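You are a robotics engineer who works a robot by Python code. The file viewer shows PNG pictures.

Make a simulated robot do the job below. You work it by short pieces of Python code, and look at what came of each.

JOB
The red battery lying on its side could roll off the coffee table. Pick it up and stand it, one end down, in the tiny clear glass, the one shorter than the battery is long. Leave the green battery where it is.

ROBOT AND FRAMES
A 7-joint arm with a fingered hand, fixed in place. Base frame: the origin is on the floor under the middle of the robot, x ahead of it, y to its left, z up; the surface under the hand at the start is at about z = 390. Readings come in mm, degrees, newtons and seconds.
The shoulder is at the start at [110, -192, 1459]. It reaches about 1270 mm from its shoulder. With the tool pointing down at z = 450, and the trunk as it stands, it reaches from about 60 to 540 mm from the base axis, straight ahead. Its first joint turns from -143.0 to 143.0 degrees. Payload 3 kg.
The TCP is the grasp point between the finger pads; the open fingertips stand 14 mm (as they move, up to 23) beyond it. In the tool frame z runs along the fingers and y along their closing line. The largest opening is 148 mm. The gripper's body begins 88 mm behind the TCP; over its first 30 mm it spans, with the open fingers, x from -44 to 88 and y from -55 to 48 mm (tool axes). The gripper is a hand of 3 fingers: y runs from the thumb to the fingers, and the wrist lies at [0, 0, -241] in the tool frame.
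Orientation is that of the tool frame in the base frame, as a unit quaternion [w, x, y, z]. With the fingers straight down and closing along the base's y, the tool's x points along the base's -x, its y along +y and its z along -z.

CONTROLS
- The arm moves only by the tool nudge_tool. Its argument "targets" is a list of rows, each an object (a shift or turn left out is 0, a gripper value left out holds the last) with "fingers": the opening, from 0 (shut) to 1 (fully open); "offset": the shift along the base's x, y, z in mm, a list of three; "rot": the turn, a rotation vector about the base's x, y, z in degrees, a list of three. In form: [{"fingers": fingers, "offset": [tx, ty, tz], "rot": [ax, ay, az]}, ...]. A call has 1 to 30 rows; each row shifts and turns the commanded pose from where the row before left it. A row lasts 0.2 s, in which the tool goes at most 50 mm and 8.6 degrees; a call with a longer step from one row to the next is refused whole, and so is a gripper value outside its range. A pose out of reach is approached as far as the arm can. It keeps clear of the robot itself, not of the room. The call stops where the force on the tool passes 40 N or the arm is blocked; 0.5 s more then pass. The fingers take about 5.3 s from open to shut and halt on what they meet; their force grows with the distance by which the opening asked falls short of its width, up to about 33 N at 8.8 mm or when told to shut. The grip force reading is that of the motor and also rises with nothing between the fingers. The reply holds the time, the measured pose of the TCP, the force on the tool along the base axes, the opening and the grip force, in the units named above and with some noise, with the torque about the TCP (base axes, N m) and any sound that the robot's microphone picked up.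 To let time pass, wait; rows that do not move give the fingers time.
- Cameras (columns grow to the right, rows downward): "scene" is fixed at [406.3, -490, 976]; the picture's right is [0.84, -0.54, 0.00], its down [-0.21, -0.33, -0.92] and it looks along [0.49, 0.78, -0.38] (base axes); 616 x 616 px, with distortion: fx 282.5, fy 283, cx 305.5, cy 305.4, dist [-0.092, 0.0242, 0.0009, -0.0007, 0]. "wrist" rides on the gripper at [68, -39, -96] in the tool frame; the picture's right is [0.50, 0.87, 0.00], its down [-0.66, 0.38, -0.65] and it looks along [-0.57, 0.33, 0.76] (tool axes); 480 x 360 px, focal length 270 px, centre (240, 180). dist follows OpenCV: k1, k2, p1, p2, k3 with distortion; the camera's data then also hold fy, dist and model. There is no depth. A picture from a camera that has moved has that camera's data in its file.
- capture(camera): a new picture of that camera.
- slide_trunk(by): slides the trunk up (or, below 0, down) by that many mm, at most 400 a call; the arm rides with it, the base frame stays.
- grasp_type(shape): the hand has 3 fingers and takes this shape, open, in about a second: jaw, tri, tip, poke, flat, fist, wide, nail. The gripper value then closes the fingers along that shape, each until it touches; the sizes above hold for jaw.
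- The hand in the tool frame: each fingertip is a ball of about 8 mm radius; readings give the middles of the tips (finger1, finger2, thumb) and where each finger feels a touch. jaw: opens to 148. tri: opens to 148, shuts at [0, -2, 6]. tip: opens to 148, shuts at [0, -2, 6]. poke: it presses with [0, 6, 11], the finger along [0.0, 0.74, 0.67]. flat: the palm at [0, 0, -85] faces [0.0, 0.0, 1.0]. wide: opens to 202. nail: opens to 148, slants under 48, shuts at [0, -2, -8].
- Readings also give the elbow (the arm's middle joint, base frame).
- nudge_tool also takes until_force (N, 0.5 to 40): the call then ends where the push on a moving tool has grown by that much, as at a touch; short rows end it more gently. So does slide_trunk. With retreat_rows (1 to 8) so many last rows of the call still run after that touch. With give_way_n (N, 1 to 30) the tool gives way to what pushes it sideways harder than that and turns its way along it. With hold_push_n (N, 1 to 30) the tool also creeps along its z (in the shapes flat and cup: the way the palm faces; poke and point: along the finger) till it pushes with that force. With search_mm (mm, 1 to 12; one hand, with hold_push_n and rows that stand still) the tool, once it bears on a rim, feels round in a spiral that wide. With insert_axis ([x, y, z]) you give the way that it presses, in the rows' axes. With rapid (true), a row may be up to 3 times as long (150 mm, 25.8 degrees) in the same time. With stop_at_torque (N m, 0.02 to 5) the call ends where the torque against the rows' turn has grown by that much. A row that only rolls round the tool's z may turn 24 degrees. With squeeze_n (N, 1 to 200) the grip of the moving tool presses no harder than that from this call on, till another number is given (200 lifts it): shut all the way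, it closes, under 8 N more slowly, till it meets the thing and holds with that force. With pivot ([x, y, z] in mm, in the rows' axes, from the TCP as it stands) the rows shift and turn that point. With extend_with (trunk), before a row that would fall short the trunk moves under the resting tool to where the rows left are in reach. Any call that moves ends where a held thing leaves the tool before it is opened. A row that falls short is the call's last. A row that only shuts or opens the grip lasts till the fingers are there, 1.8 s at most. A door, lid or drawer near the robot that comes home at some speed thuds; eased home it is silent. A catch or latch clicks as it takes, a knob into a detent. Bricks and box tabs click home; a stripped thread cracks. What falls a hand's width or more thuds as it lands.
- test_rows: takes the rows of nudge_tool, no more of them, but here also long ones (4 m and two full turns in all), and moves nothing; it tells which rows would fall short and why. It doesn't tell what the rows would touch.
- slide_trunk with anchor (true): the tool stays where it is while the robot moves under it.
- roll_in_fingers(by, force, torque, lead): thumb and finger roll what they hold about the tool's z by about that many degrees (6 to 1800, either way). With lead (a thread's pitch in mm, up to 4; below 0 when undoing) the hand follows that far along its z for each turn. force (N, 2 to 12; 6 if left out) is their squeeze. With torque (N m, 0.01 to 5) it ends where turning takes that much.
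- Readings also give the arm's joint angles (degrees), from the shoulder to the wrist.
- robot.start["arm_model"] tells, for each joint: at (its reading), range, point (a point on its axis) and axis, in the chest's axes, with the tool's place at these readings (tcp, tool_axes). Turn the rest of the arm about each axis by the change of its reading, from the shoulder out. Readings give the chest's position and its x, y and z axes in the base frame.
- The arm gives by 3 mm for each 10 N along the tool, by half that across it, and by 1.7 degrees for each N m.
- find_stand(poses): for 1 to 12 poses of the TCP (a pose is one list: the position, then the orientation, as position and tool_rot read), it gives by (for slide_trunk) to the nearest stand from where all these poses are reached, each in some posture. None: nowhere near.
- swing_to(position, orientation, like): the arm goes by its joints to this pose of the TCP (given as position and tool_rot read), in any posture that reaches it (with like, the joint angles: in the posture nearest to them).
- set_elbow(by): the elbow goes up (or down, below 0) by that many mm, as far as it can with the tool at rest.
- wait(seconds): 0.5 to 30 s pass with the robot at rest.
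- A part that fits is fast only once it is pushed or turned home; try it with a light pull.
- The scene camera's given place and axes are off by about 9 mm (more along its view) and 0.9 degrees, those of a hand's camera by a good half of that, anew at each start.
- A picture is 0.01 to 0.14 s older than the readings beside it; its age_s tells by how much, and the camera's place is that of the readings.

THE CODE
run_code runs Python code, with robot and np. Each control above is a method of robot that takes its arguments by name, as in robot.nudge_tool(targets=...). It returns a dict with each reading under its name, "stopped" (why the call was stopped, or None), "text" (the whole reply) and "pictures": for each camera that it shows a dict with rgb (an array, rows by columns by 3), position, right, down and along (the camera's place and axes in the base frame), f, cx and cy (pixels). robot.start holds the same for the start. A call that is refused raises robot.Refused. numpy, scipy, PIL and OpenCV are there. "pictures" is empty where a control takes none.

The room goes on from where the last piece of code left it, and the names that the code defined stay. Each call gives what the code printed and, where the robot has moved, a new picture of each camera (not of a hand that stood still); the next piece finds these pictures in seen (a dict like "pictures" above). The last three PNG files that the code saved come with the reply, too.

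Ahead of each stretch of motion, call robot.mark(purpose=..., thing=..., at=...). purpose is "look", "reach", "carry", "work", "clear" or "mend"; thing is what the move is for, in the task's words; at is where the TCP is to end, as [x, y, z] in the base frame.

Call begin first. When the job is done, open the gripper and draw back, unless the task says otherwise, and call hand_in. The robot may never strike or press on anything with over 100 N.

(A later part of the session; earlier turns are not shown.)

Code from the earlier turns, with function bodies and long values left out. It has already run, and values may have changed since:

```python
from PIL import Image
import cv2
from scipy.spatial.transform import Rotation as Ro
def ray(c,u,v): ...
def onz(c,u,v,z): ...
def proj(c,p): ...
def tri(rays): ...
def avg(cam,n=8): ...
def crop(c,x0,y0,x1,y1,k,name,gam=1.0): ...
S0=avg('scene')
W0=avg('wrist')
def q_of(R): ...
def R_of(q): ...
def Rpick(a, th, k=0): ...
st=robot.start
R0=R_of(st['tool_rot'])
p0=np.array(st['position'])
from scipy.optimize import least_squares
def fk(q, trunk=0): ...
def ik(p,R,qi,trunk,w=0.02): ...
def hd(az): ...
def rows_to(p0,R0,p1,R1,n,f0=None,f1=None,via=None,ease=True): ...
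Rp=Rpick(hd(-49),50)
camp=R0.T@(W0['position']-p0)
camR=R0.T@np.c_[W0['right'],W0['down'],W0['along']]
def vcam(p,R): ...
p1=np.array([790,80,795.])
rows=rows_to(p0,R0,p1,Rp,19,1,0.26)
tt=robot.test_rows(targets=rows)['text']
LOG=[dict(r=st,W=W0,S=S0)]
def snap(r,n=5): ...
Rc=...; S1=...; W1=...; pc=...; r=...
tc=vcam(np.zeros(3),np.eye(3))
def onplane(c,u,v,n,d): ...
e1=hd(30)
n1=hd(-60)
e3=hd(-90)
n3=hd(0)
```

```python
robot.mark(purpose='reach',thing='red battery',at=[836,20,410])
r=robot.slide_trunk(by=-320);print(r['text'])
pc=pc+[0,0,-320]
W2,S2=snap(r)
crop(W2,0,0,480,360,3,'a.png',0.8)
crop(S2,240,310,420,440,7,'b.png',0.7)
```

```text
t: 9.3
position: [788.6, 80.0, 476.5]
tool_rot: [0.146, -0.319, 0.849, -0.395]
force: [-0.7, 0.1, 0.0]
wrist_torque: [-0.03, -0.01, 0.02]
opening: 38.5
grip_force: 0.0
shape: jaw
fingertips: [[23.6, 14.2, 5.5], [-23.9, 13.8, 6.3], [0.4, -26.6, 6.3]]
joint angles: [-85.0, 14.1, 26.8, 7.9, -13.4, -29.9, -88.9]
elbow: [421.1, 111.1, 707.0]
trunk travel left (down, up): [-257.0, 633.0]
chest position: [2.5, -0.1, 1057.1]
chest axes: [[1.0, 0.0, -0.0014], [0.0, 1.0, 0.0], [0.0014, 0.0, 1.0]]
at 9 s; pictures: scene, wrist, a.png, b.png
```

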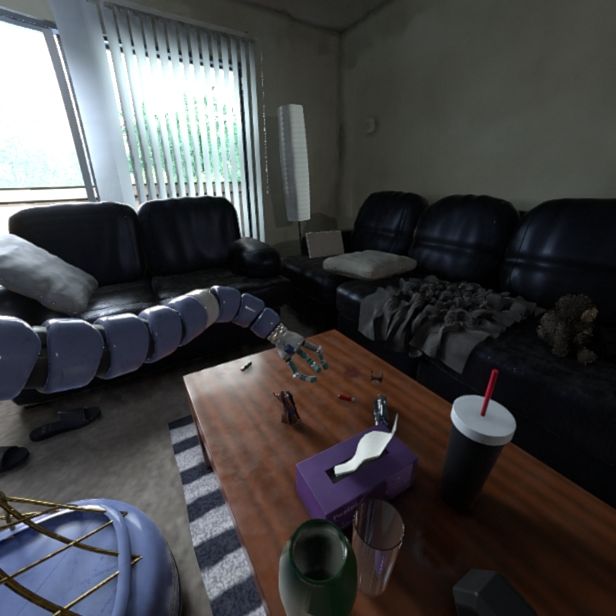

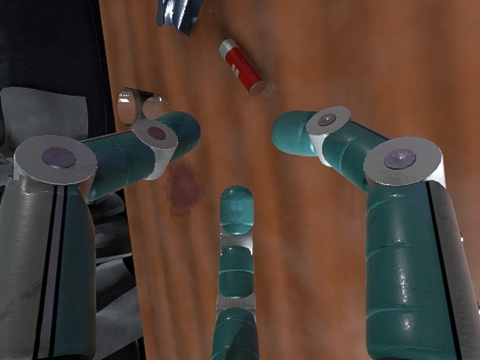

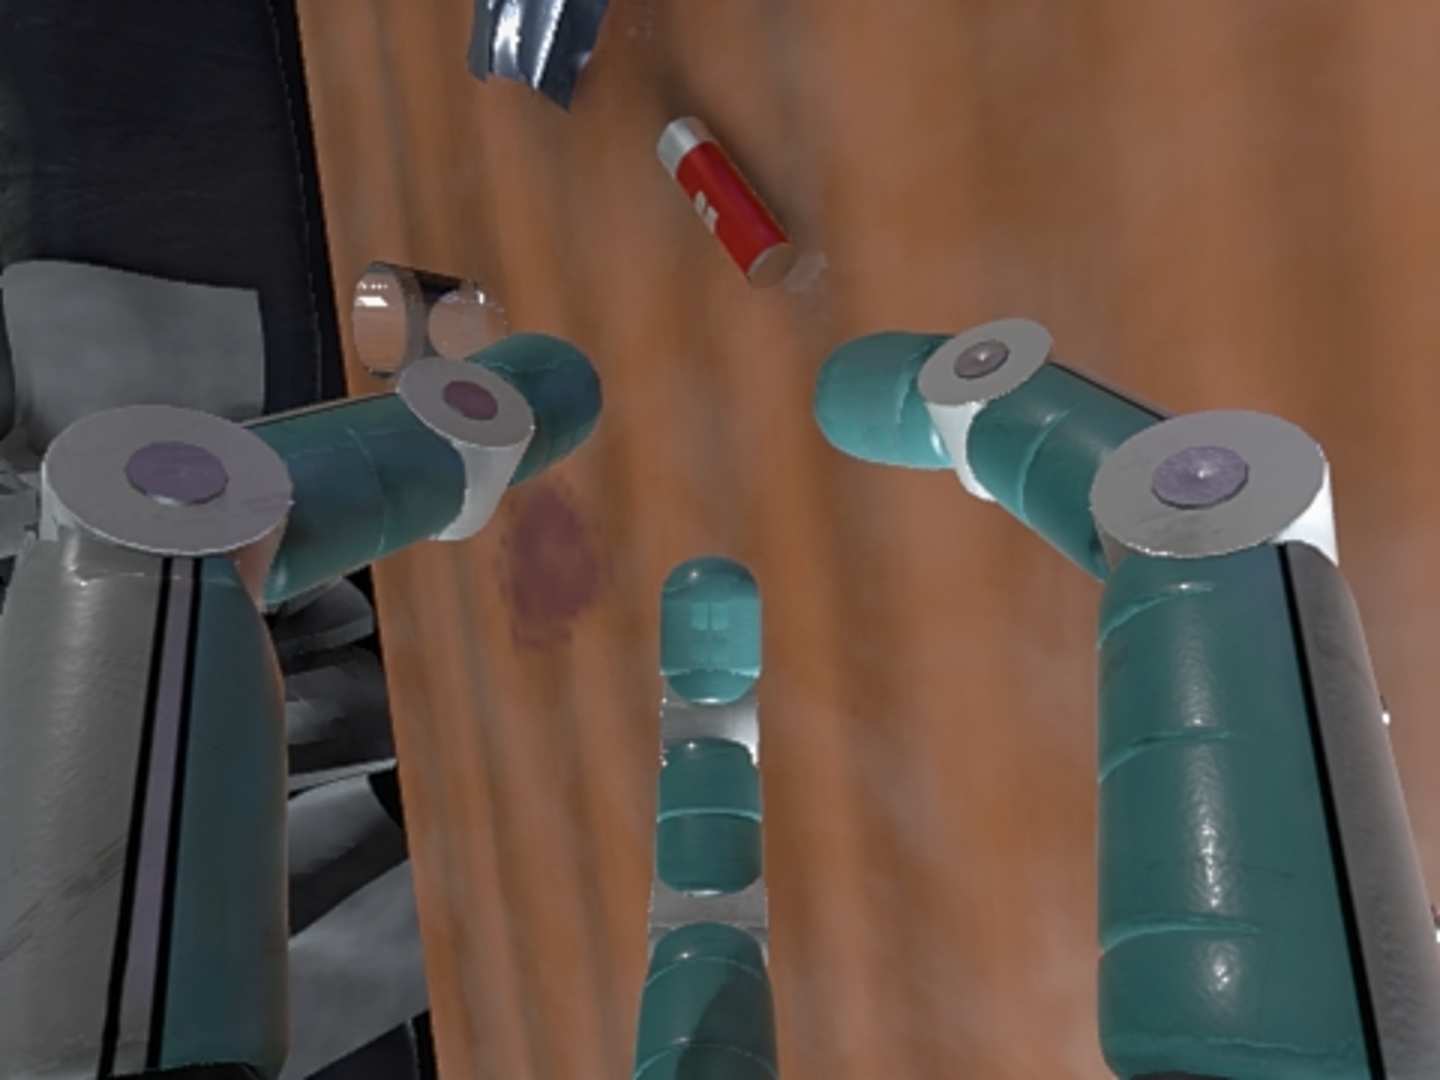

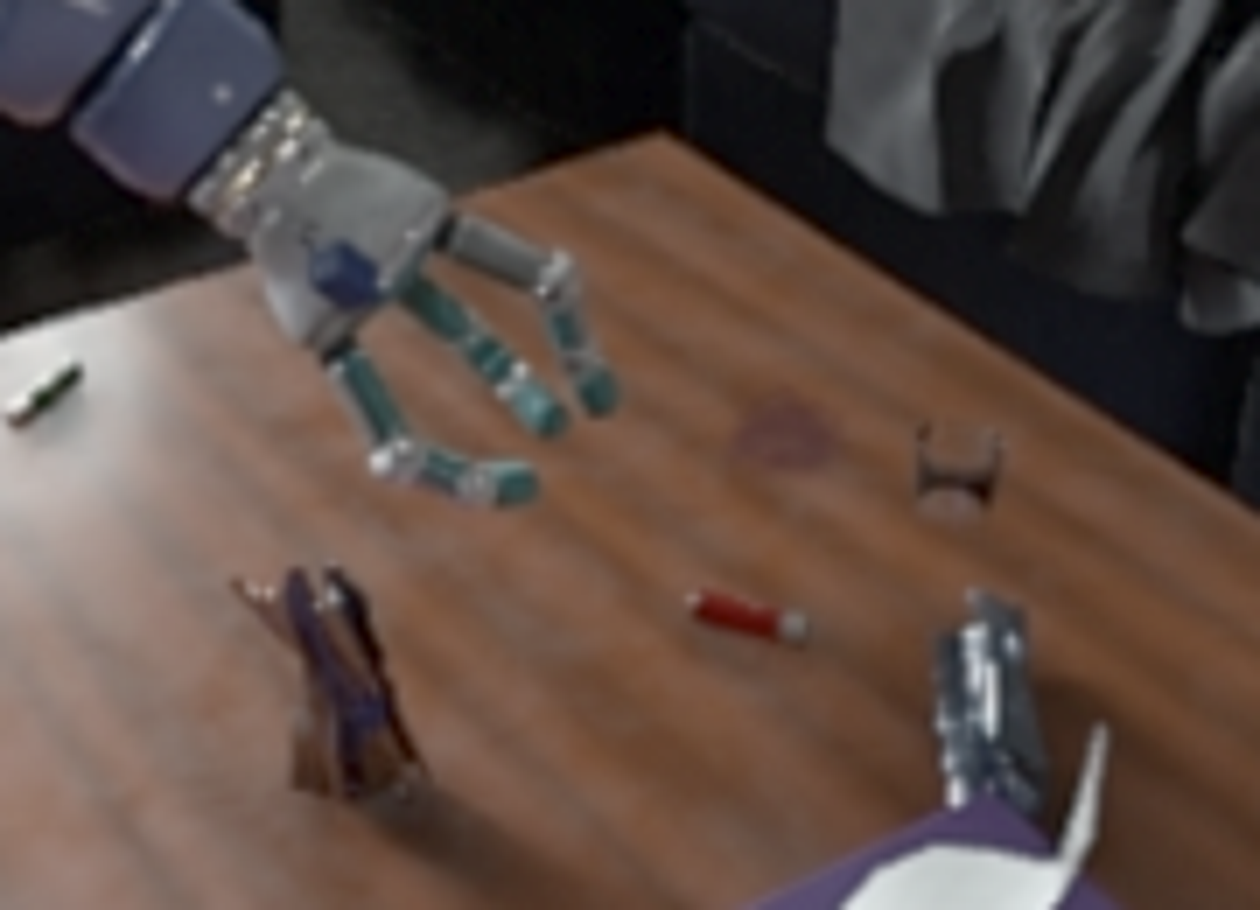

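```python
from PIL import ImageDraw
def gcrop(c,x0,y0,x1,y1,k,gam=0.8,step=10,pts=(),lines=()):
    im=(255*(c['rgb'][y0:y1,x0:x1]/255.)**gam).astype(np.uint8)
    I=Image.fromarray(im).resize(((x1-x0)*k,(y1-y0)*k),Image.BICUBIC);d=ImageDraw.Draw(I)
    T=lambda p:((p[0]-x0+.5)*k,(p[1]-y0+.5)*k)
    for x in range(-(-x0//step)*step,x1,step):
        d.line([T((x,y0-.5)),(T((x,0))[0],8)],fill='yellow');d.text((T((x,0))[0]+2,8),str(x),fill='yellow')
        for y in range(-(-y0//step)*step,y1,step):
            a,b=T((x,y));d.point((a,b),fill='yellow');d.point((a+1,b),fill='yellow')
    for y in range(-(-y0//step)*step,y1,step):
        d.line([(0,T((0,y))[1]),(8,T((0,y))[1])],fill='yellow');d.text((10,T((0,y))[1]-5),str(y),fill='yellow')
    for p in pts:
        a,b=T(p);d.ellipse([a-2,b-2,a+2,b+2],fill='lime')
    for l in lines: d.line([T(p) for p in l],fill='lime')
    return I
gcrop(W2,205,25,285,105,12).save('a.png')
gcrop(W2,105,70,215,160,10).save('b.png')
I=Image.new('RGB',(1400,700));I.paste(gcrop(W0,0,30,100,130,7),(0,0));I.paste(gcrop(W0,380,30,480,130,7),(700,0));I.save('c.png')
for i in range(4):
    rr=robot.capture(camera='wrist');print({k:v for k,v in rr.items() if k not in('pictures','text')},rr['pictures']['wrist']['position'])
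```

```text
{'stopped': None, 'taken': ''} [704.8  71.3 568.6]
{'stopped': None, 'taken': ''} [704.8  71.3 568.6]
{'stopped': None, 'taken': ''} [704.8  71.3 568.6]
{'stopped': None, 'taken': ''} [704.8  71.3 568.6]
at 9 s; pictures: a.png, b.png, c.png
```

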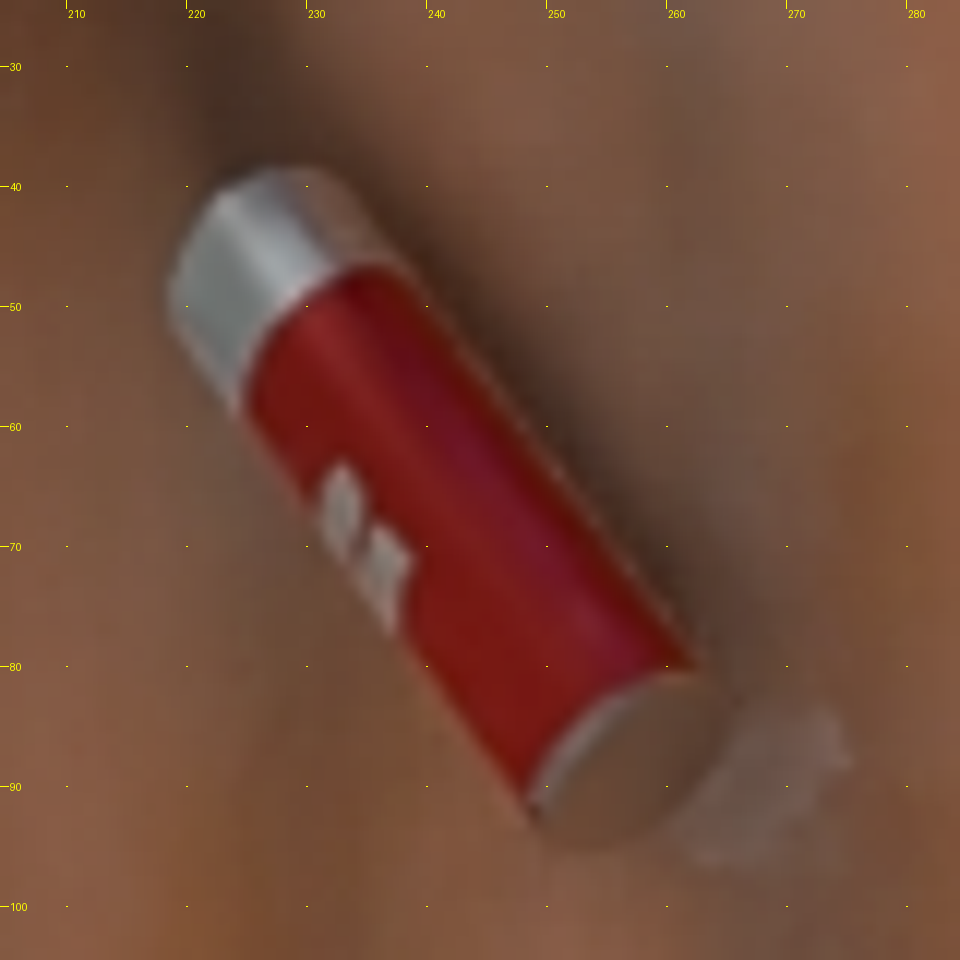

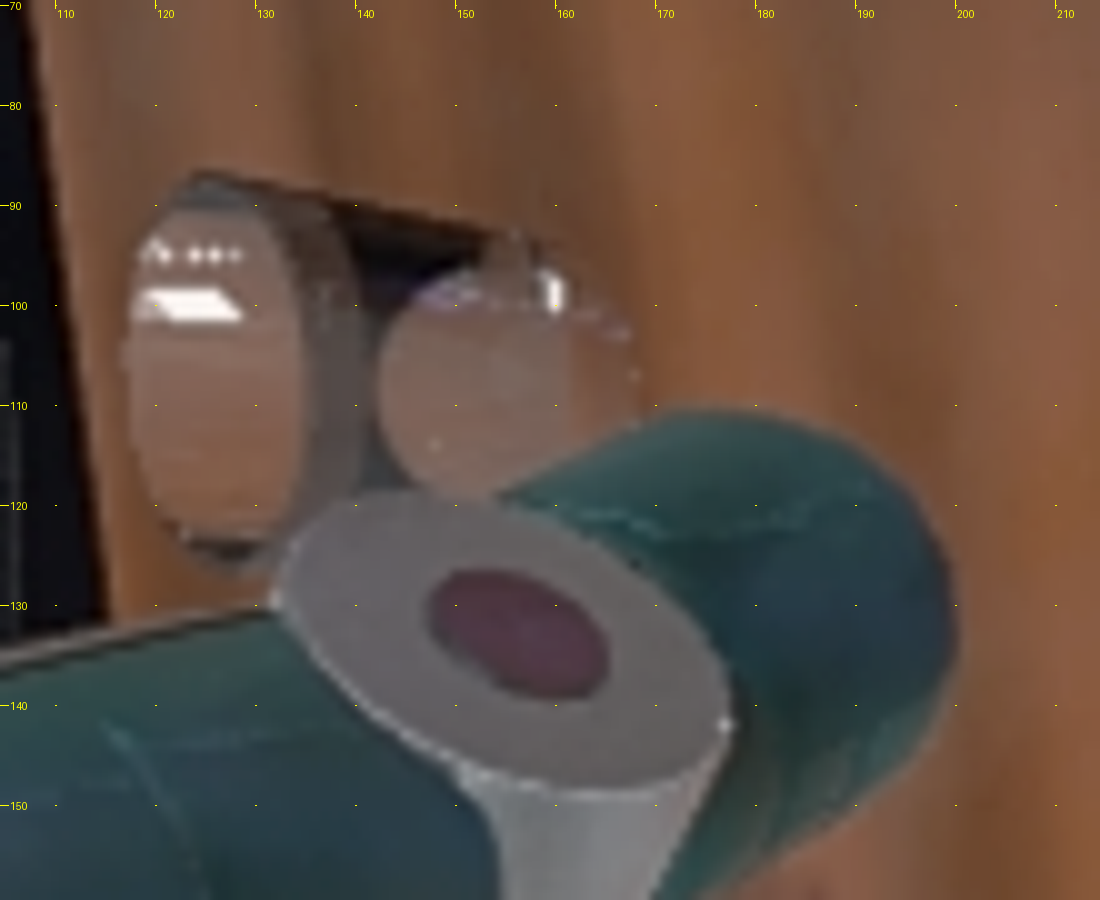

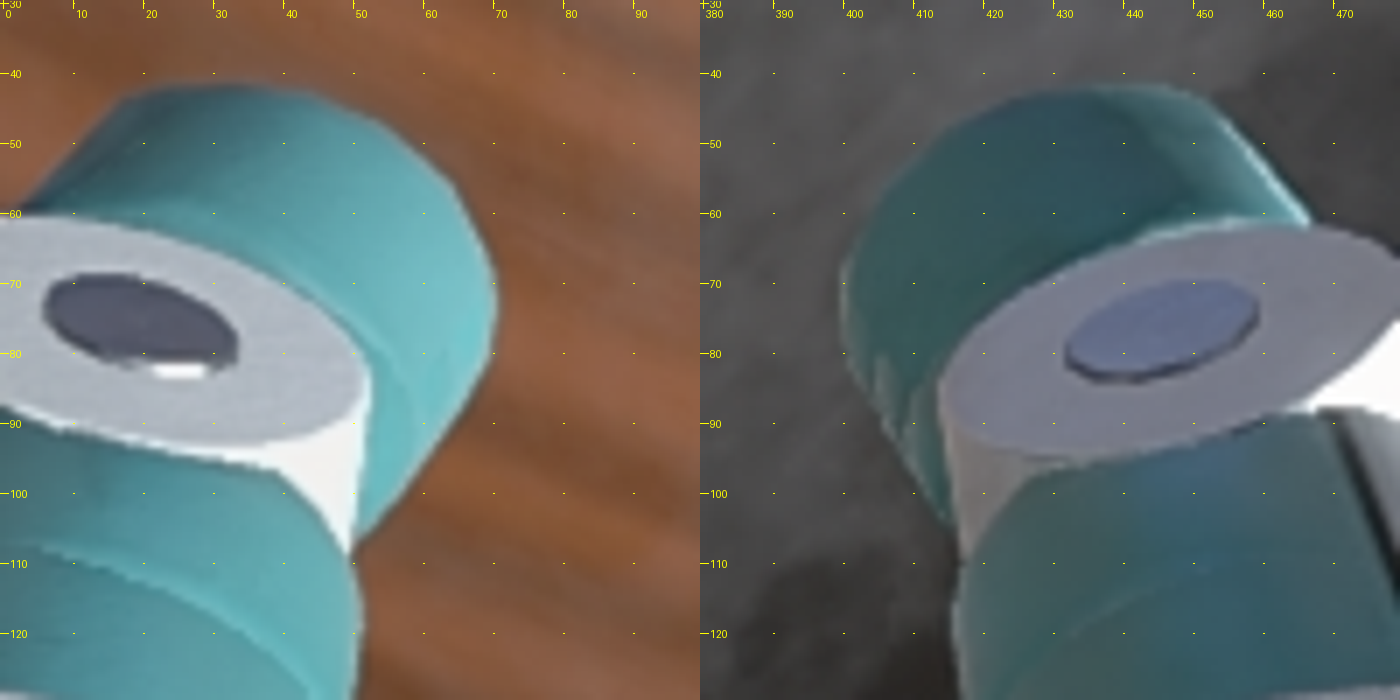

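```python
def sheet(items,cols,name):
    ims=[gcrop(*it) for it in items];w=max(i.width for i in ims);h=max(i.height for i in ims)
    I=Image.new('RGB',(w*cols,h*(-(-len(ims)//cols))))
    for n,i in enumerate(ims):I.paste(i,(w*(n%cols),h*(n//cols)))
    I.save(name)
sheet([(W0,215,230,265,280,9),(W2,212,175,262,225,9),(W2,265,106,315,156,9),(W0,150,200,200,250,9),(W1,250,260,300,310,9),(S0,310,315,360,365,9)],3,'a.png')
sheet([(W1,295,50,345,100,9),(W2,150,0,200,50,9),(W1,275,90,325,140,9),(W1,345,75,395,125,9),(S2,290,345,340,395,9),(S0,333,363,383,413,9)],3,'b.png')
```

```text
at 9 s; pictures: a.png, b.png
```

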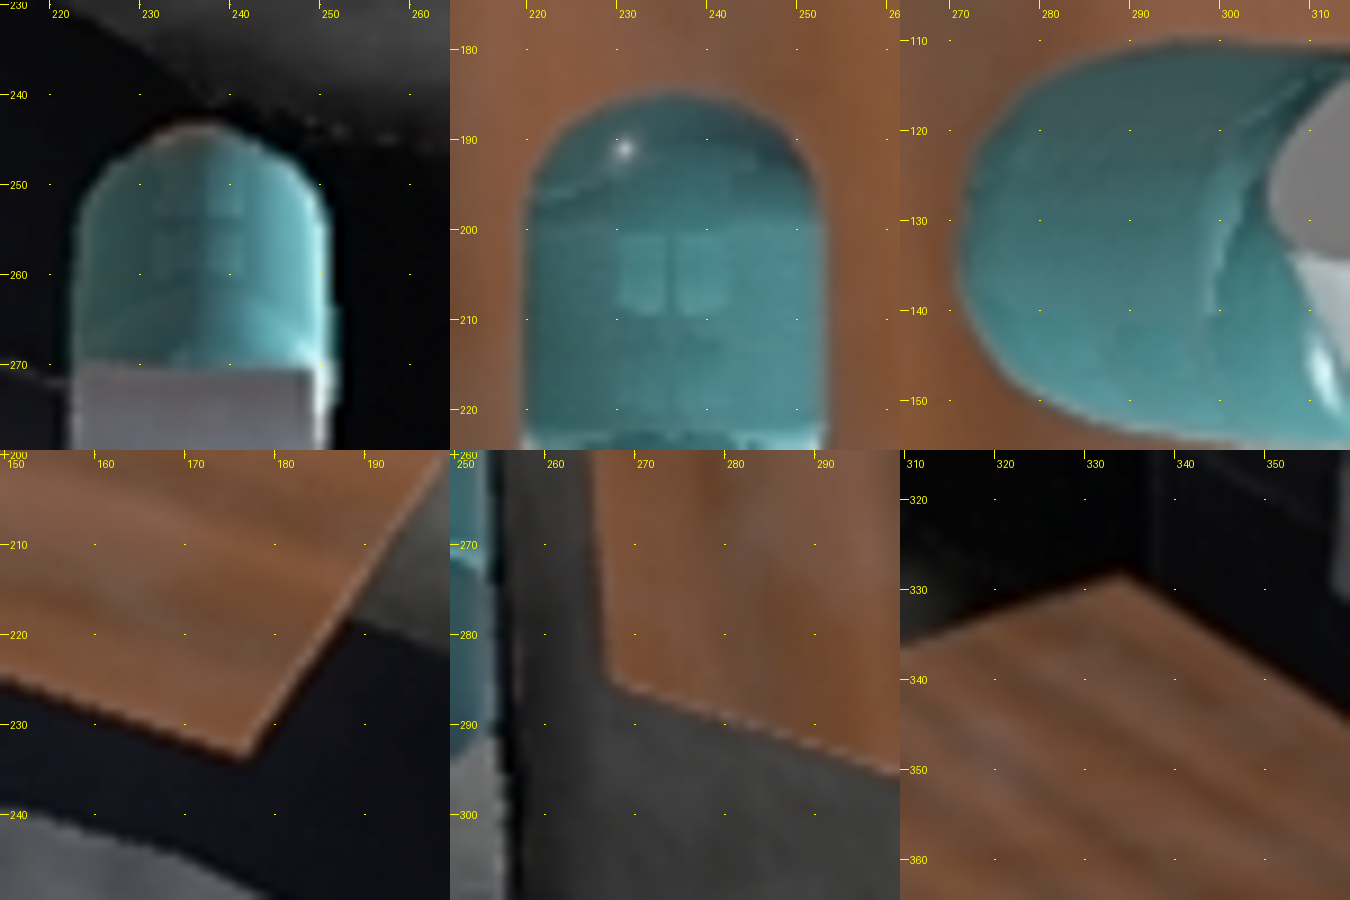

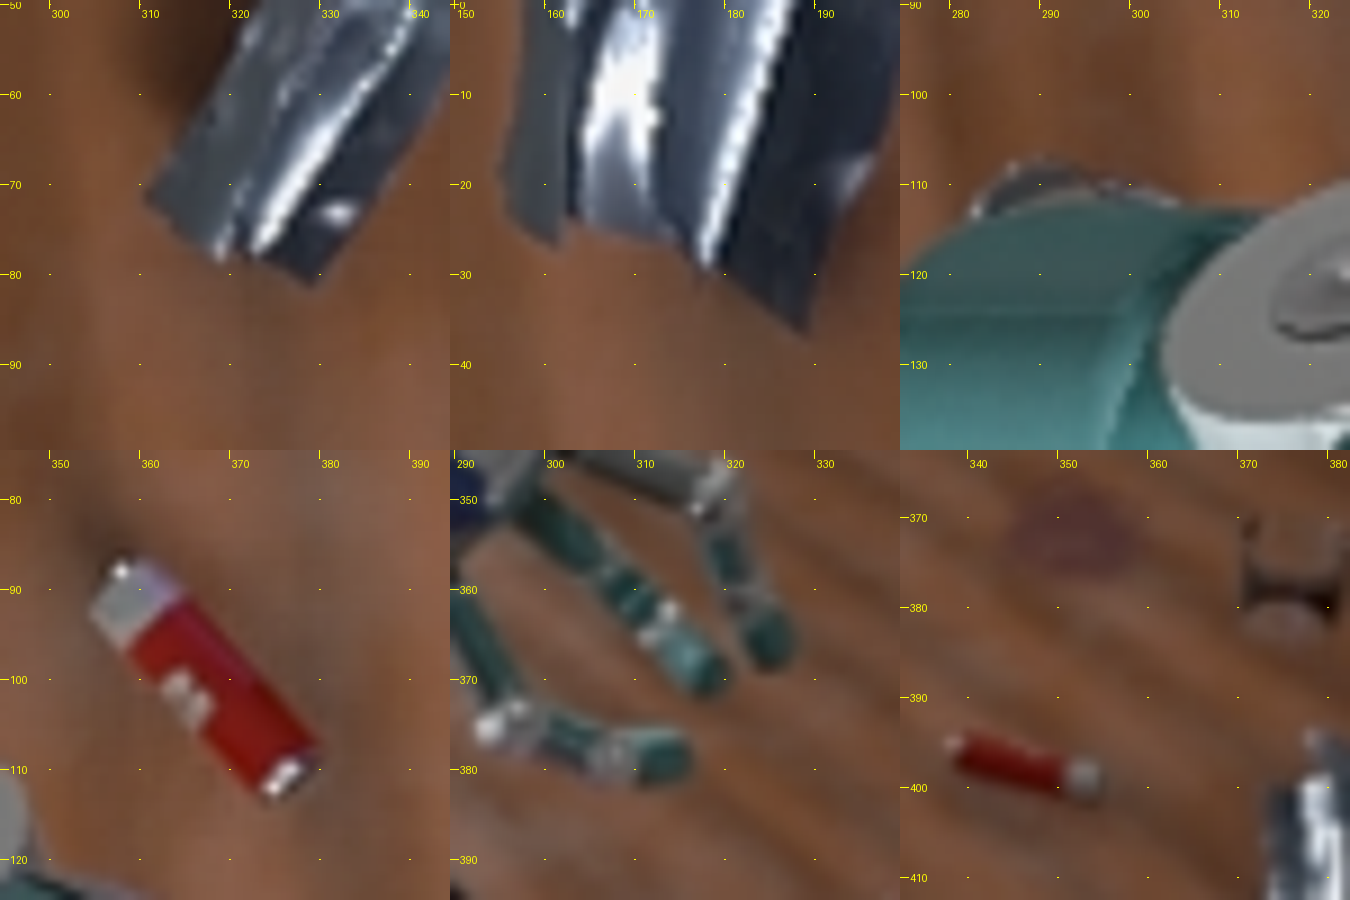

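```python
def corr(c,x):
    A=np.c_[c['right'],c['down'],c['along']];U,_,Vt=np.linalg.svd(A);A=U@Vt
    d=dict(c);d['position']=c['position']+A@x[:3];B=A@Ro.from_rotvec(x[3:6],degrees=True).as_matrix()
    d['right'],d['down'],d['along']=B.T;return d
def dist_ray(c,uv,p):
    o,d=ray(c,*uv);return np.linalg.norm(np.cross(p-o,d))
SIL=[(0,2,[(20,42.7),(31,41.3),(45,43),(55,48),(64,55.5),(70,68),(70,77)]),
(0,0,[(448,42.3),(438,41.7),(425,43),(414,48.5),(405,56.5),(399.6,68),(400,78)]),
(0,1,[(223,253),(226,248.2),(231,244.5),(236.5,242.8),(242,244.5),(247.5,248.3),(250.7,253)]),
(2,1,[(219.7,197),(221.5,192.3),(227,187),(236.5,184.4),(245,186.8),(251,192.2),(253,198)]),
(2,0,[(290,110.6),(280,114.2),(273.2,122),(270.7,133),(272.7,142),(278,149)]),
(2,2,[(176,110.3),(184,111.5),(192,115.8),(198,123),(200.4,132),(198.5,141),(194,147.5)])]
AZ=[30,150,-90];SL={0:-10,1:39,2:39}
OBS={'corner':[('W',0,(176.7,234.2)),('W',1,(267.2,285.5)),('S',0,(334.2,327.8))],
'neg':[('W',1,(376.3,110.4)),('W',2,(256.7,87.8)),('S',0,(339.2,395.8))],
'pos':[('W',1,(357.9,89.7)),('W',2,(226.0,45.7)),('S',0,(353.6,399.2))],
'band':[('W',1,(361.7,93.9)),('W',2,(231.7,53.7))],
'wrap':[('W',1,(329.5,81.8)),('W',2,(188.9,37))],
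'g0':[('W',0,(235.7,55.3)),('S',0,(241.9,368.6))],
'g1':[('W',0,(236.4,86.6)),('S',0,(250.1,362.3))]}
names=list(OBS)
def unpack(x): return x[:6],x[6:12],x[12],x[13],x[14],{n:x[15+3*i:18+3*i] for i,n in enumerate(names)}
def tipw(i,f):
    r=LOG[i]['r'];return np.array(r['position'])+R_of(r['tool_rot'])@r['fingertips'][f]
def res(x,show=False):
    xw,xs,zt,rho,off,Lm=unpack(x);out=[xw/[3,3,3,.35,.35,.35],xs/[5,5,8,.6,.6,.6],[(rho-8)/.5,off/2,(zt-390)/6]]
    c=corr(tc,xw)
    for i,f,uvs in SIL:
        s=np.radians(SL[i]);t=np.array(LOG[i]['r']['fingertips'][f])+off*(np.array([0,0,np.cos(s)])-np.sin(s)*hd(AZ[f]))
        e=np.array([dist_ray(c,uv,t)-rho for uv in uvs]);out.append(e/.4)
        if show:print(i,f,e)
    for n,ob in OBS.items():
        for k,i,uv in ob:
            e=proj(corr(LOG[i][k],xw if k=='W' else xs),Lm[n])-uv;out.append(e/.6)
            if show:print(n,k,i,e)
    for f,uv in ((0,(313.5,378.5)),(1,(318,369.2)),(2,(325,366.3))):
        e=proj(corr(S2,xs),tipw(2,f))-uv;out.append(e/.7)
        if show:print('tipS',e)
    out.append([(Lm['corner'][2]-zt)/1]+[(Lm[n][2]-zt-7.1)/.3 for n in ('neg','pos','band','g0','g1')])
    return np.concatenate(out)
x0=np.r_[np.zeros(12),390,8,0,np.concatenate([onz(LOG[ob[0][1]]['W'],*ob[0][2],395) for ob in OBS.values()])]
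sol=least_squares(res,x0);res(sol.x,True);xw,xs,zt,rho,off,Lm=unpack(sol.x)
sd=np.sqrt(np.diag(np.linalg.inv(sol.jac.T@sol.jac)))
print(xw,xs,zt,rho,off,Lm,sd[:21],sep='\n')
ax=Lm['pos']-Lm['neg'];print(np.linalg.norm(ax),np.degrees(np.arctan2(ax[1],ax[0])),np.linalg.norm(Lm['g0']-Lm['g1']))
c=corr(W2,xw)
for uv in [(248.3,92.5),(263,80),(224.2,59),(239,48.2)]:
    o,d=ray(c,*uv);n=np.cross(d,ax);print('radius',(Lm['neg']-o)@n/np.linalg.norm(n))
```

```text
0 2 [ 0.29 -0.23 -0.29 -0.37 -0.22 -0.33 -0.39]
0 0 [ 0.48 -0.26 -0.39 -0.54 -0.39 -0.35 -0.38]
0 1 [0.3  0.35 0.55 1.05 0.79 1.03 1.36]
2 1 [-0.23 -0.26 -0.5  -0.5  -0.25  0.26  0.35]
2 0 [0.35 0.55 0.51 0.34 0.32 0.3 ]
2 2 [-0.19 -0.57 -0.73 -0.63 -0.42 -0.22  0.08]
corner W 0 [ 0.09 -0.3 ]
corner W 1 [-0.32 -0.08]
corner S 0 [-0.27 -0.1 ]
neg W 1 [ 0.46 -0.87]
neg W 2 [-0.4   0.33]
neg S 0 [-0.49 -0.18]
pos W 1 [ 0.43 -1.02]
pos W 2 [-0.1   0.64]
pos S 0 [0.46 0.48]
band W 1 [ 0.19 -1.17]
band W 2 [-0.06  0.55]
wrap W 1 [ 0.23 -0.73]
wrap W 2 [-0.12  0.38]
g0 W 0 [-0.04  0.11]
g0 S 0 [-0.22  0.25]
g1 W 0 [-0.03 -0.13]
g1 S 0 [ 0.08 -0.45]
tipS [ 0.25 -0.2 ]
tipS [ 0.24 -0.04]
tipS [-0.2   0.26]
[ 2.06  4.38  1.15 -0.21  0.19  0.17]
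[-2.54  2.27 -6.57 -0.27 -0.99  0.45]
389.97750944892755
8.993154519030071
-1.424545228171641
{'corner': array([1094.01,  402.09,  390.02]), 'neg': array([831.12,  28.1 , 397.01]), 'pos': array([858.09, -11.06, 397.13]), 'band': array([852.75,  -3.26, 397.09]), 'wrap': array([908.14, -36.16, 392.44]), 'g0': array([631.15, 317.78, 397.09]), 'g1': array([672.44, 342.38, 397.06])}
[0.32 0.28 0.28 0.09 0.12 0.09 3.81 3.84 4.42 0.23 0.23 0.28 1.12 0.13
 0.3  2.22 1.5  1.41 1.08 0.6  1.14]
47.54731494998595 -55.43142053759971 48.06685989248456
radius 6.736105806134757
radius -7.472669072251106
radius 6.92795023839545
radius -7.320284694043062
at 9 s; pictures: none, as the robot has not moved
```

```python
def circ(cx,cy,z,r,n=120): 
    t=np.linspace(0,2*np.pi,n);return np.c_[cx+r*np.cos(t),cy+r*np.sin(t),np.full(n,z)]
def projN(c,P):
    Q=(np.array(P,float)-c['position'])@np.c_[c['right'],c['down'],c['along']]
    K=np.array([[c['f'],0,c['cx']],[0,c.get('fy',c['f']),c['cy']],[0,0,1]])
    return cv2.projectPoints(Q,np.zeros(3),np.zeros(3),K,np.array(c.get('dist',np.zeros(5)),float))[0][:,0]
def hull(c,g): return cv2.convexHull(projN(c,np.r_[circ(g[0],g[1],zt,g[3]),circ(g[0],g[1],zt+g[2],g[4])]).astype(np.float32))
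GO=[(corr(W2,xw),[(124.5,86.4),(120,91),(116.7,105),(118.5,118),(123,125),(128,126.8),(140,89.5),(153,92.2),(167.5,102.5),(168.7,108)]),
(corr(W1,xw),[(282.3,112.5),(286.5,107.8),(290,107),(298,109.2),(305,111.6)]),
(corr(S0,xs),[(370.5,373),(370.5,380),(382.8,373.5),(381.3,380.5),(375.5,384.3)])]
def gres(g): return np.array([cv2.pointPolygonTest(hull(c,g),(float(u),float(v)),True) for c,uvs in GO for u,v in uvs])
gs=least_squares(gres,[980,18,34,16,19],diff_step=None,x_scale=1,jac=lambda g:np.array([(gres(g+.05*e)-gres(g-.05*e))/.1 for e in np.eye(5)]).T)
g=gs.x;print(g,gs.fun,np.sqrt(np.diag(np.linalg.inv(gs.jac.T@gs.jac)))*.5)
def gl(c,g): return [projN(c,circ(g[0],g[1],zt,g[3])),projN(c,circ(g[0],g[1],zt+g[2],g[4]))]
c=corr(W2,xw);gcrop(W2,105,70,185,140,10,lines=gl(c,g)).save('a.png')
c=corr(S0,xs);gcrop(S0,360,360,395,395,20,lines=gl(c,g)).save('b.png')
for n,uv,z in (('figbase',(290,420),390),('figtop',(285,391),490),('box',(382,423.5),470),('box',(296,464),470),('box',(418,458),470),('tissue',(397,414),530)):print(n,onz(c,*uv,z))
```

```text
[973.93  18.88  39.47  16.62  19.6 ] [-0.67  0.25  0.01 -0.31  0.01 -0.02 -0.49 -0.46 -0.31 -0.53  0.37  0.44
  0.75  1.07  0.57  0.38  0.44 -0.21 -0.24  1.5 ] [0.71 0.24 0.48 0.63 0.3 ]
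figbase [663.14  27.76 390.  ]
figtop [655.86  33.62 490.  ]
box [ 802.   -170.29  470.  ]
box [ 580.11 -153.82  470.  ]
box [ 795.76 -279.21  470.  ]
tissue [ 800.54 -207.47  530.  ]
at 9 s; pictures: a.png, b.png
```

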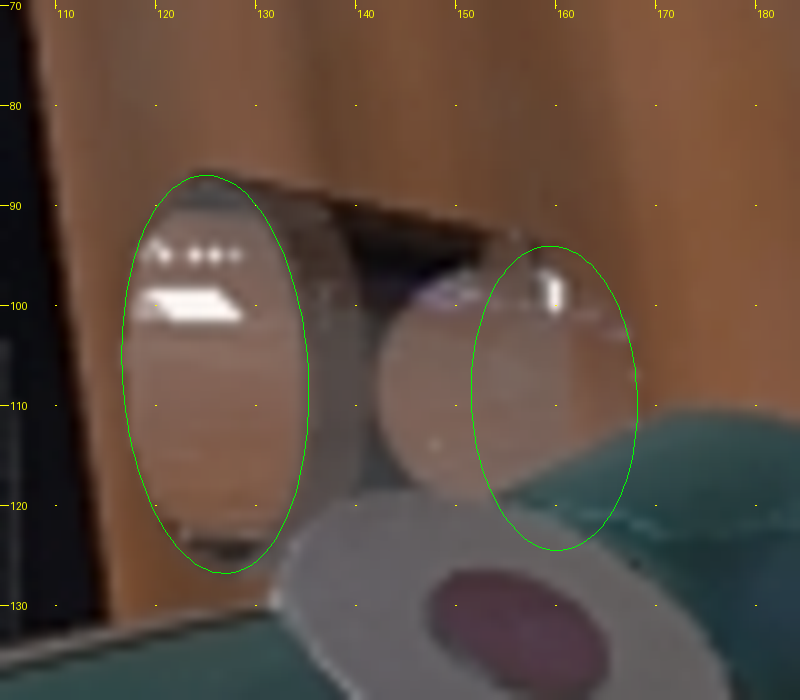

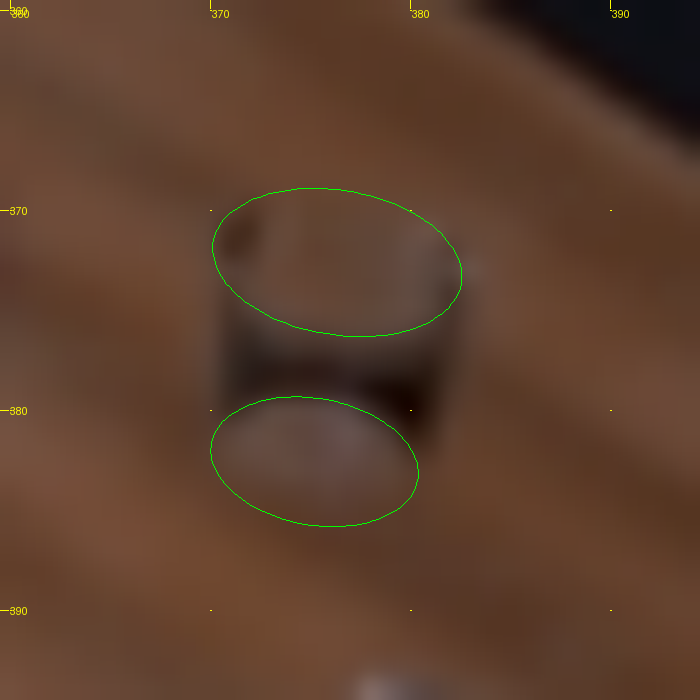

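```python
ct=corr(tc,xw)
K={}
for nm,uv,e,n,d in (('f1 pip',(1200,476),e1,n1,10.3),('f1 dip',(981,358),e1,n1,9.3),('th pip',(177,472),e3,n3,10.3),('th dip',(470,399),e3,n3,9.3)):
    p=onplane(ct,uv[0]/3-.33,uv[1]/3-.33,n,d);print(nm,p@e,p[2]);K[nm]=p
for uv in ((131.8,129),(177.7,139),(145,118.5),(163,149)): print('dip disc r',np.linalg.norm(onplane(ct,*uv,n3,8.7)-K['th dip']))
for uv in ((15,157),(96,165),(52,135),(60,184)): print('pip disc r',np.linalg.norm(onplane(ct,*uv,n3,9.7)-K['th pip']))
for th in (42,45,48,50,55):
  t=np.radians(th);o=[]
  for sl in (38,44):
    s=np.radians(sl);h=22*(np.cos(s)*np.cos(t)-.5*np.sin(s)*np.sin(t));k=.866*np.sin(t)
    o.append(round(h+8.3-(8.7*k+8.5*np.sqrt(1-k*k)),1))
  print(th,o)
```

```text
f1 pip 53.501244664344505 -43.72239778187249
f1 dip 42.643333907293226 -12.325141339942988
th pip 54.475966346097465 -43.80360896948391
th dip 36.217987447812455 -16.07714832912572
dip disc r 8.014769886005372
dip disc r 8.061417446339862
dip disc r 8.083174512716834
dip disc r 7.39792473980421
pip disc r 8.16377563790023
pip disc r 8.267044058318296
pip disc r 8.500964805723257
pip disc r 8.089160098425603
42 [np.float64(4.7), np.float64(3.0)]
45 [np.float64(3.7), np.float64(2.0)]
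48 [np.float64(2.8), np.float64(1.1)]
50 [np.float64(2.1), np.float64(0.5)]
55 [np.float64(0.5), np.float64(-1.0)]
at 9 s; pictures: none, as the robot has not moved
```

```python
a=hd(-55.4);TH=48
Rg=Rpick(a,TH)
pinch=Lm['neg']+6.5*a;pinch[2]=zt+8.5
pg=pinch-Rg@[0,11,6];print(pg)
fc=0.26
def cur(): return np.array(r['position']),R_of(r['tool_rot'])
p,R=cur()
tgt=pg+[0,0,16]-4*a
rows=rows_to(p,Rc,tgt,Rg,7,fc,0.2)
tt=robot.test_rows(targets=rows+[{'offset':[3,-3,-19]}])['text'];print(tt)
if tt.startswith('every row'):
    robot.mark(purpose='reach',thing='red battery',at=[float(v) for v in pg])
    r=robot.nudge_tool(targets=rows);print(r['text']);Rc=Rg.copy();fc=.2
    W3,S3=snap(r)
    def cyl(p0,p1,rad=7.1,n=40):
        u=(p1-p0)/np.linalg.norm(p1-p0);e=np.cross(u,[.3,.2,1]);e/=np.linalg.norm(e);f=np.cross(u,e);t=np.linspace(0,2*np.pi,n)[:,None]
        return [q+rad*(np.cos(t)*e+np.sin(t)*f) for q in (p0,p1)]
    c=corr(W3,xw)
    gcrop(W3,60,20,360,240,4,step=20,lines=[projN(c,q) for q in cyl(Lm['neg'],Lm['pos'])]+gl(c,g),pts=[proj(c,tipw(3,f)) for f in range(3)]).save('a.png')
    print(tgt,[tipw(3,f) for f in range(3)])
```

```text
[836.46  20.36 410.67]
every row is in reach
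fingertips at the last pose, as now bent (base frame): [[815.0, 11.0, 392.0], [854.0, 38.0, 393.0], [850.0, 2.0, 423.0]]
t: 11.2
position: [833.6, 23.0, 424.7]
tool_rot: [0.118, -0.273, 0.872, -0.388]
force: [0.1, -1.0, 0.4]
wrist_torque: [-0.03, 0.0, -0.01]
opening: 29.8
grip_force: 0.1
shape: jaw
fingertips: [[18.9, 10.7, 5.8], [-20.4, 10.9, 6.2], [-0.3, -22.9, 6.2]]
joint angles: [-65.4, 19.1, 18.0, 2.9, -30.6, -25.3, -82.6]
elbow: [482.9, 118.4, 719.3]
joints allow a turn about the tool's z of: [260.0, -120.0]
trunk travel left (down, up): [-257.0, 633.0]
chest position: [2.7, -0.1, 1057.1]
chest axes: [[1.0, 0.0, -0.0016], [0.0, 1.0, 0.0], [0.0016, 0.0, 1.0]]
[834.18  23.65 426.67] [array([816.35,  14.59, 412.99]), array([848.79,  36.78, 412.33]), array([845.25,   6.79, 437.52])]
at 11 s; pictures: scene, wrist, a.png
```

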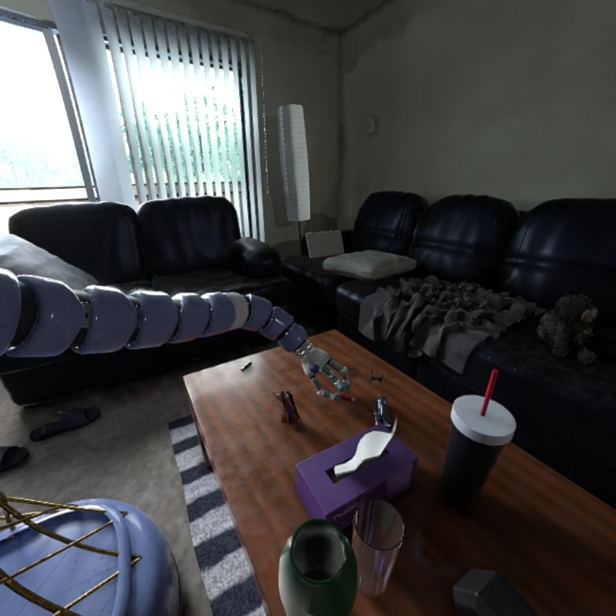

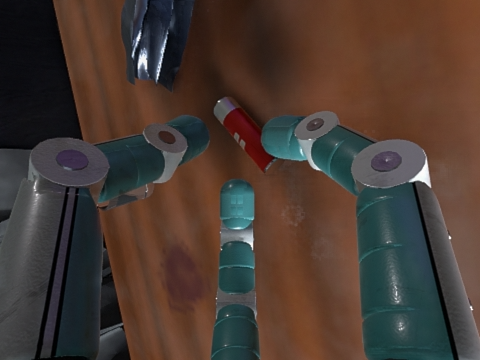

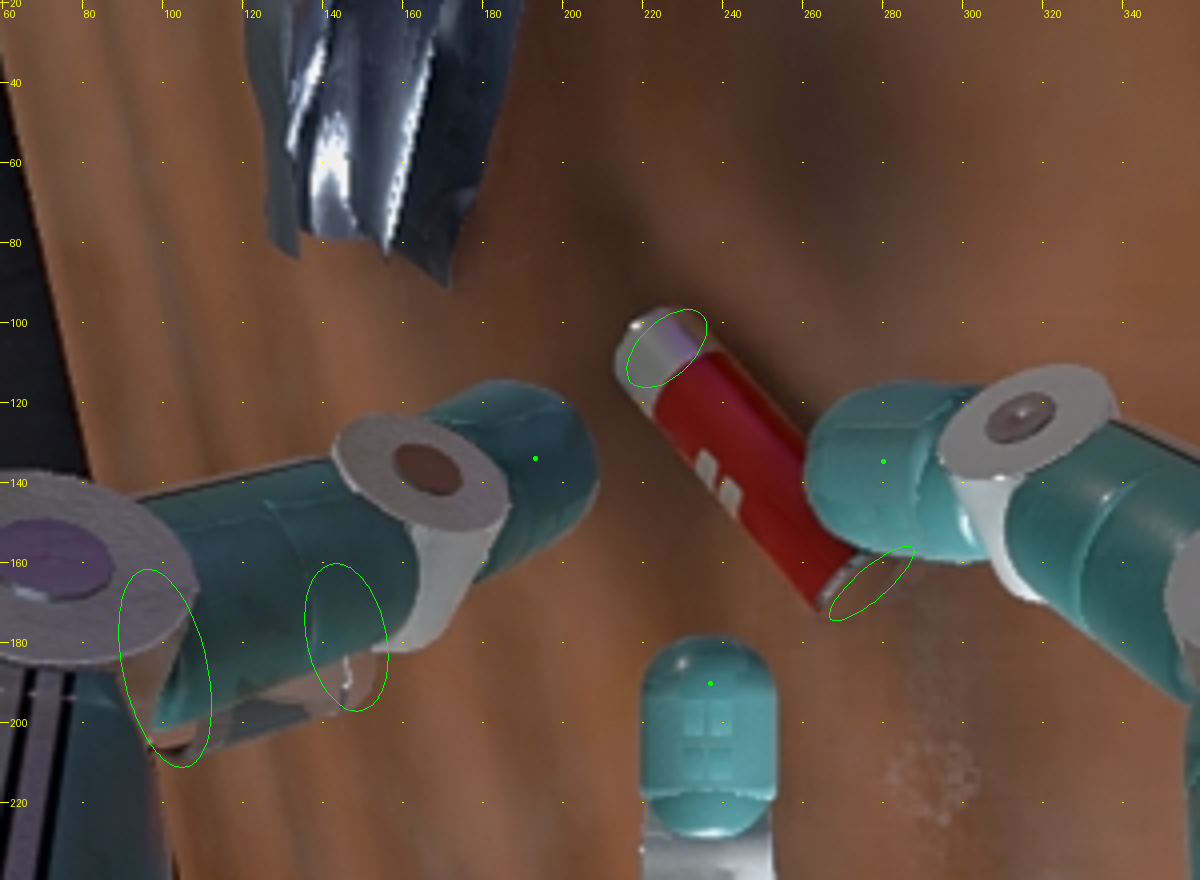

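```python
c=corr(W3,xw)
neg=onz(c,*(proj(c,Lm['neg'])+[-2.6,-1.2]),397.1);pos=onz(c,*(proj(c,Lm['pos'])+[-2.8,-.6]),397.1)
print(neg,pos,np.degrees(np.arctan2(*(pos-neg)[[1,0]])))
mid=(tipw(3,0)+tipw(3,1))/2;p,R=cur();mid=(mid+p+R@[0,11.4,6])/2
pinch=neg+6.0*a;pinch[2]=zt+8.3
d=pinch-mid;print(d)
rows=[{'offset':[float(d[0]*.8),float(d[1]*.8),-4.]},{'offset':[float(d[0]*.2),float(d[1]*.2),-4.5]},{'offset':[0,0,float(d[2]+8.5+2)]}]+[{'offset':[0,0,-.7]}]*6
r=robot.nudge_tool(targets=rows,until_force=3);print(r['text'])
W4,S4=snap(r);c=corr(W4,xw)
gcrop(W4,160,50,360,230,5,step=20,lines=[projN(c,q) for q in cyl(neg,pos)],pts=[proj(c,tipw(4,f)) for f in range(3)]).save('a.png')
print([tipw(4,f) for f in range(3)])
```

```text
[832.51  27.22 397.1 ] [860.18 -12.04 397.1 ] -54.82414564697547
[  3.78  -3.36 -14.16]
t: 13.2
position: [837.4, 20.5, 410.6]
tool_rot: [0.119, -0.274, 0.872, -0.388]
force: [-0.2, 0.4, 0.5]
wrist_torque: [-0.01, 0.0, 0.02]
opening: 29.8
grip_force: 0.0
shape: jaw
fingertips: [[18.9, 10.7, 5.8], [-18.6, 11.1, 4.3], [-0.3, -22.9, 6.2]]
touch: [[17.0, 15.0, 13.6], [-22.0, 18.4, 11.5], -]
joint angles: [-60.7, 19.4, 15.3, 2.6, -33.7, -24.9, -80.7]
elbow: [492.0, 111.7, 710.5]
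joints allow a turn about the tool's z of: [250.0, -120.0]
trunk travel left (down, up): [-257.0, 633.0]
chest position: [2.7, -0.2, 1057.1]
chest axes: [[1.0, -0.0001, -0.0016], [0.0001, 1.0, 0.0001], [0.0016, -0.0001, 1.0]]
[array([820.18,  12.05, 398.87]), array([850.21,  34.57, 399.39]), array([849.08,   4.31, 423.43])]
at 13 s; pictures: scene, wrist, a.png
```

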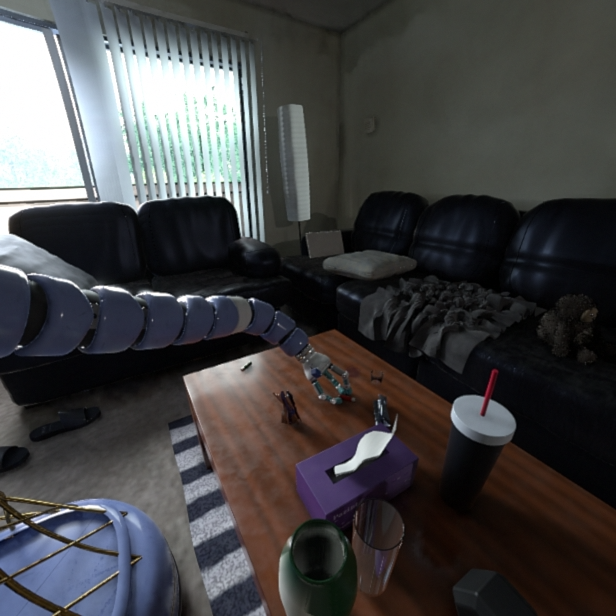

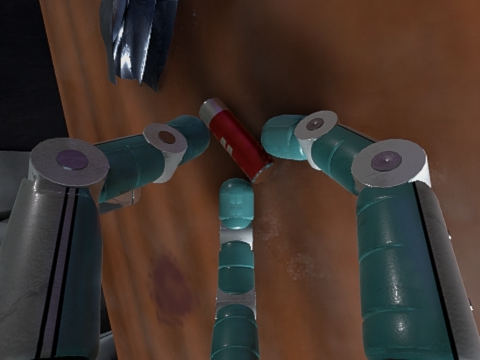

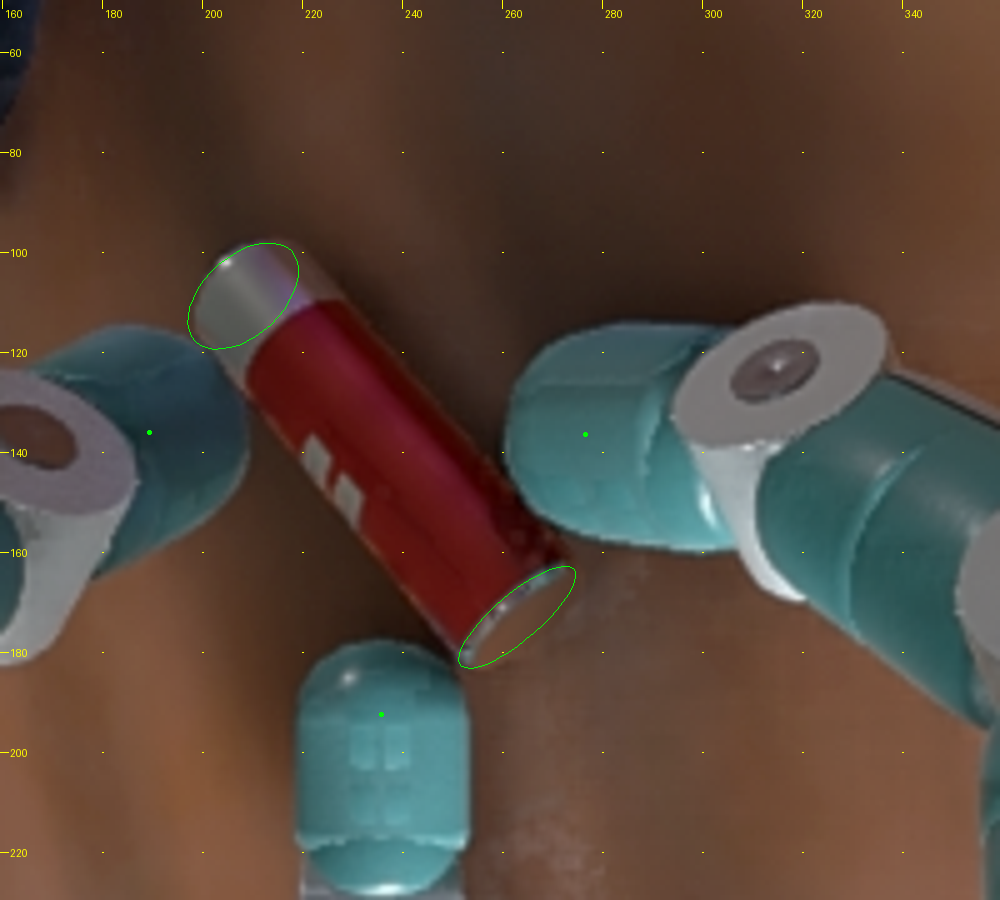

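```python
robot.mark(purpose='reach',thing='red battery',at=[837.4,20.5,409.5])
r=robot.nudge_tool(targets=[{'fingers':0.14,'offset':[0,0,-.8]},{'fingers':0.075},{},{}],squeeze_n=1.5);print(r['text']);fc=.075
W5,S5=snap(r);c=corr(W5,xw)
gcrop(W5,160,50,360,230,5,step=20,lines=[projN(c,q) for q in cyl(neg,pos)],pts=[proj(c,tipw(5,f)) for f in range(3)]).save('a.png')
print([tipw(5,f) for f in range(3)])
```

```text
t: 20.3
position: [837.2, 19.1, 408.8]
tool_rot: [0.119, -0.274, 0.872, -0.388]
force: [0.1, 0.6, -0.3]
mean force: [-0.16, 0.37, 0.05]
wrist_torque: [-0.01, 0.02, -0.01]
opening: 18.6
grip_force: 1.8
shape: jaw
fingertips: [[13.7, 7.9, 5.0], [-13.5, 8.0, 5.0], [0.6, -16.7, 4.8]]
touch: [[7.1, 8.6, 5.6], [-7.1, 8.6, 6.2], -]
joint angles: [-60.5, 19.3, 15.1, 2.6, -33.8, -24.9, -80.6]
elbow: [488.7, 111.3, 711.2]
joints allow a turn about the tool's z of: [250.0, -120.0]
trunk travel left (down, up): [-257.0, 633.0]
chest position: [2.8, -0.2, 1057.1]
chest axes: [[1.0, 0.0, -0.0017], [0.0, 1.0, 0.0001], [0.0017, -0.0001, 1.0]]
[array([825.  ,  12.57, 399.66]), array([847.31,  28.13, 399.44]), array([845.16,   6.66, 417.97])]
at 21 s; pictures: scene, wrist, a.png
```

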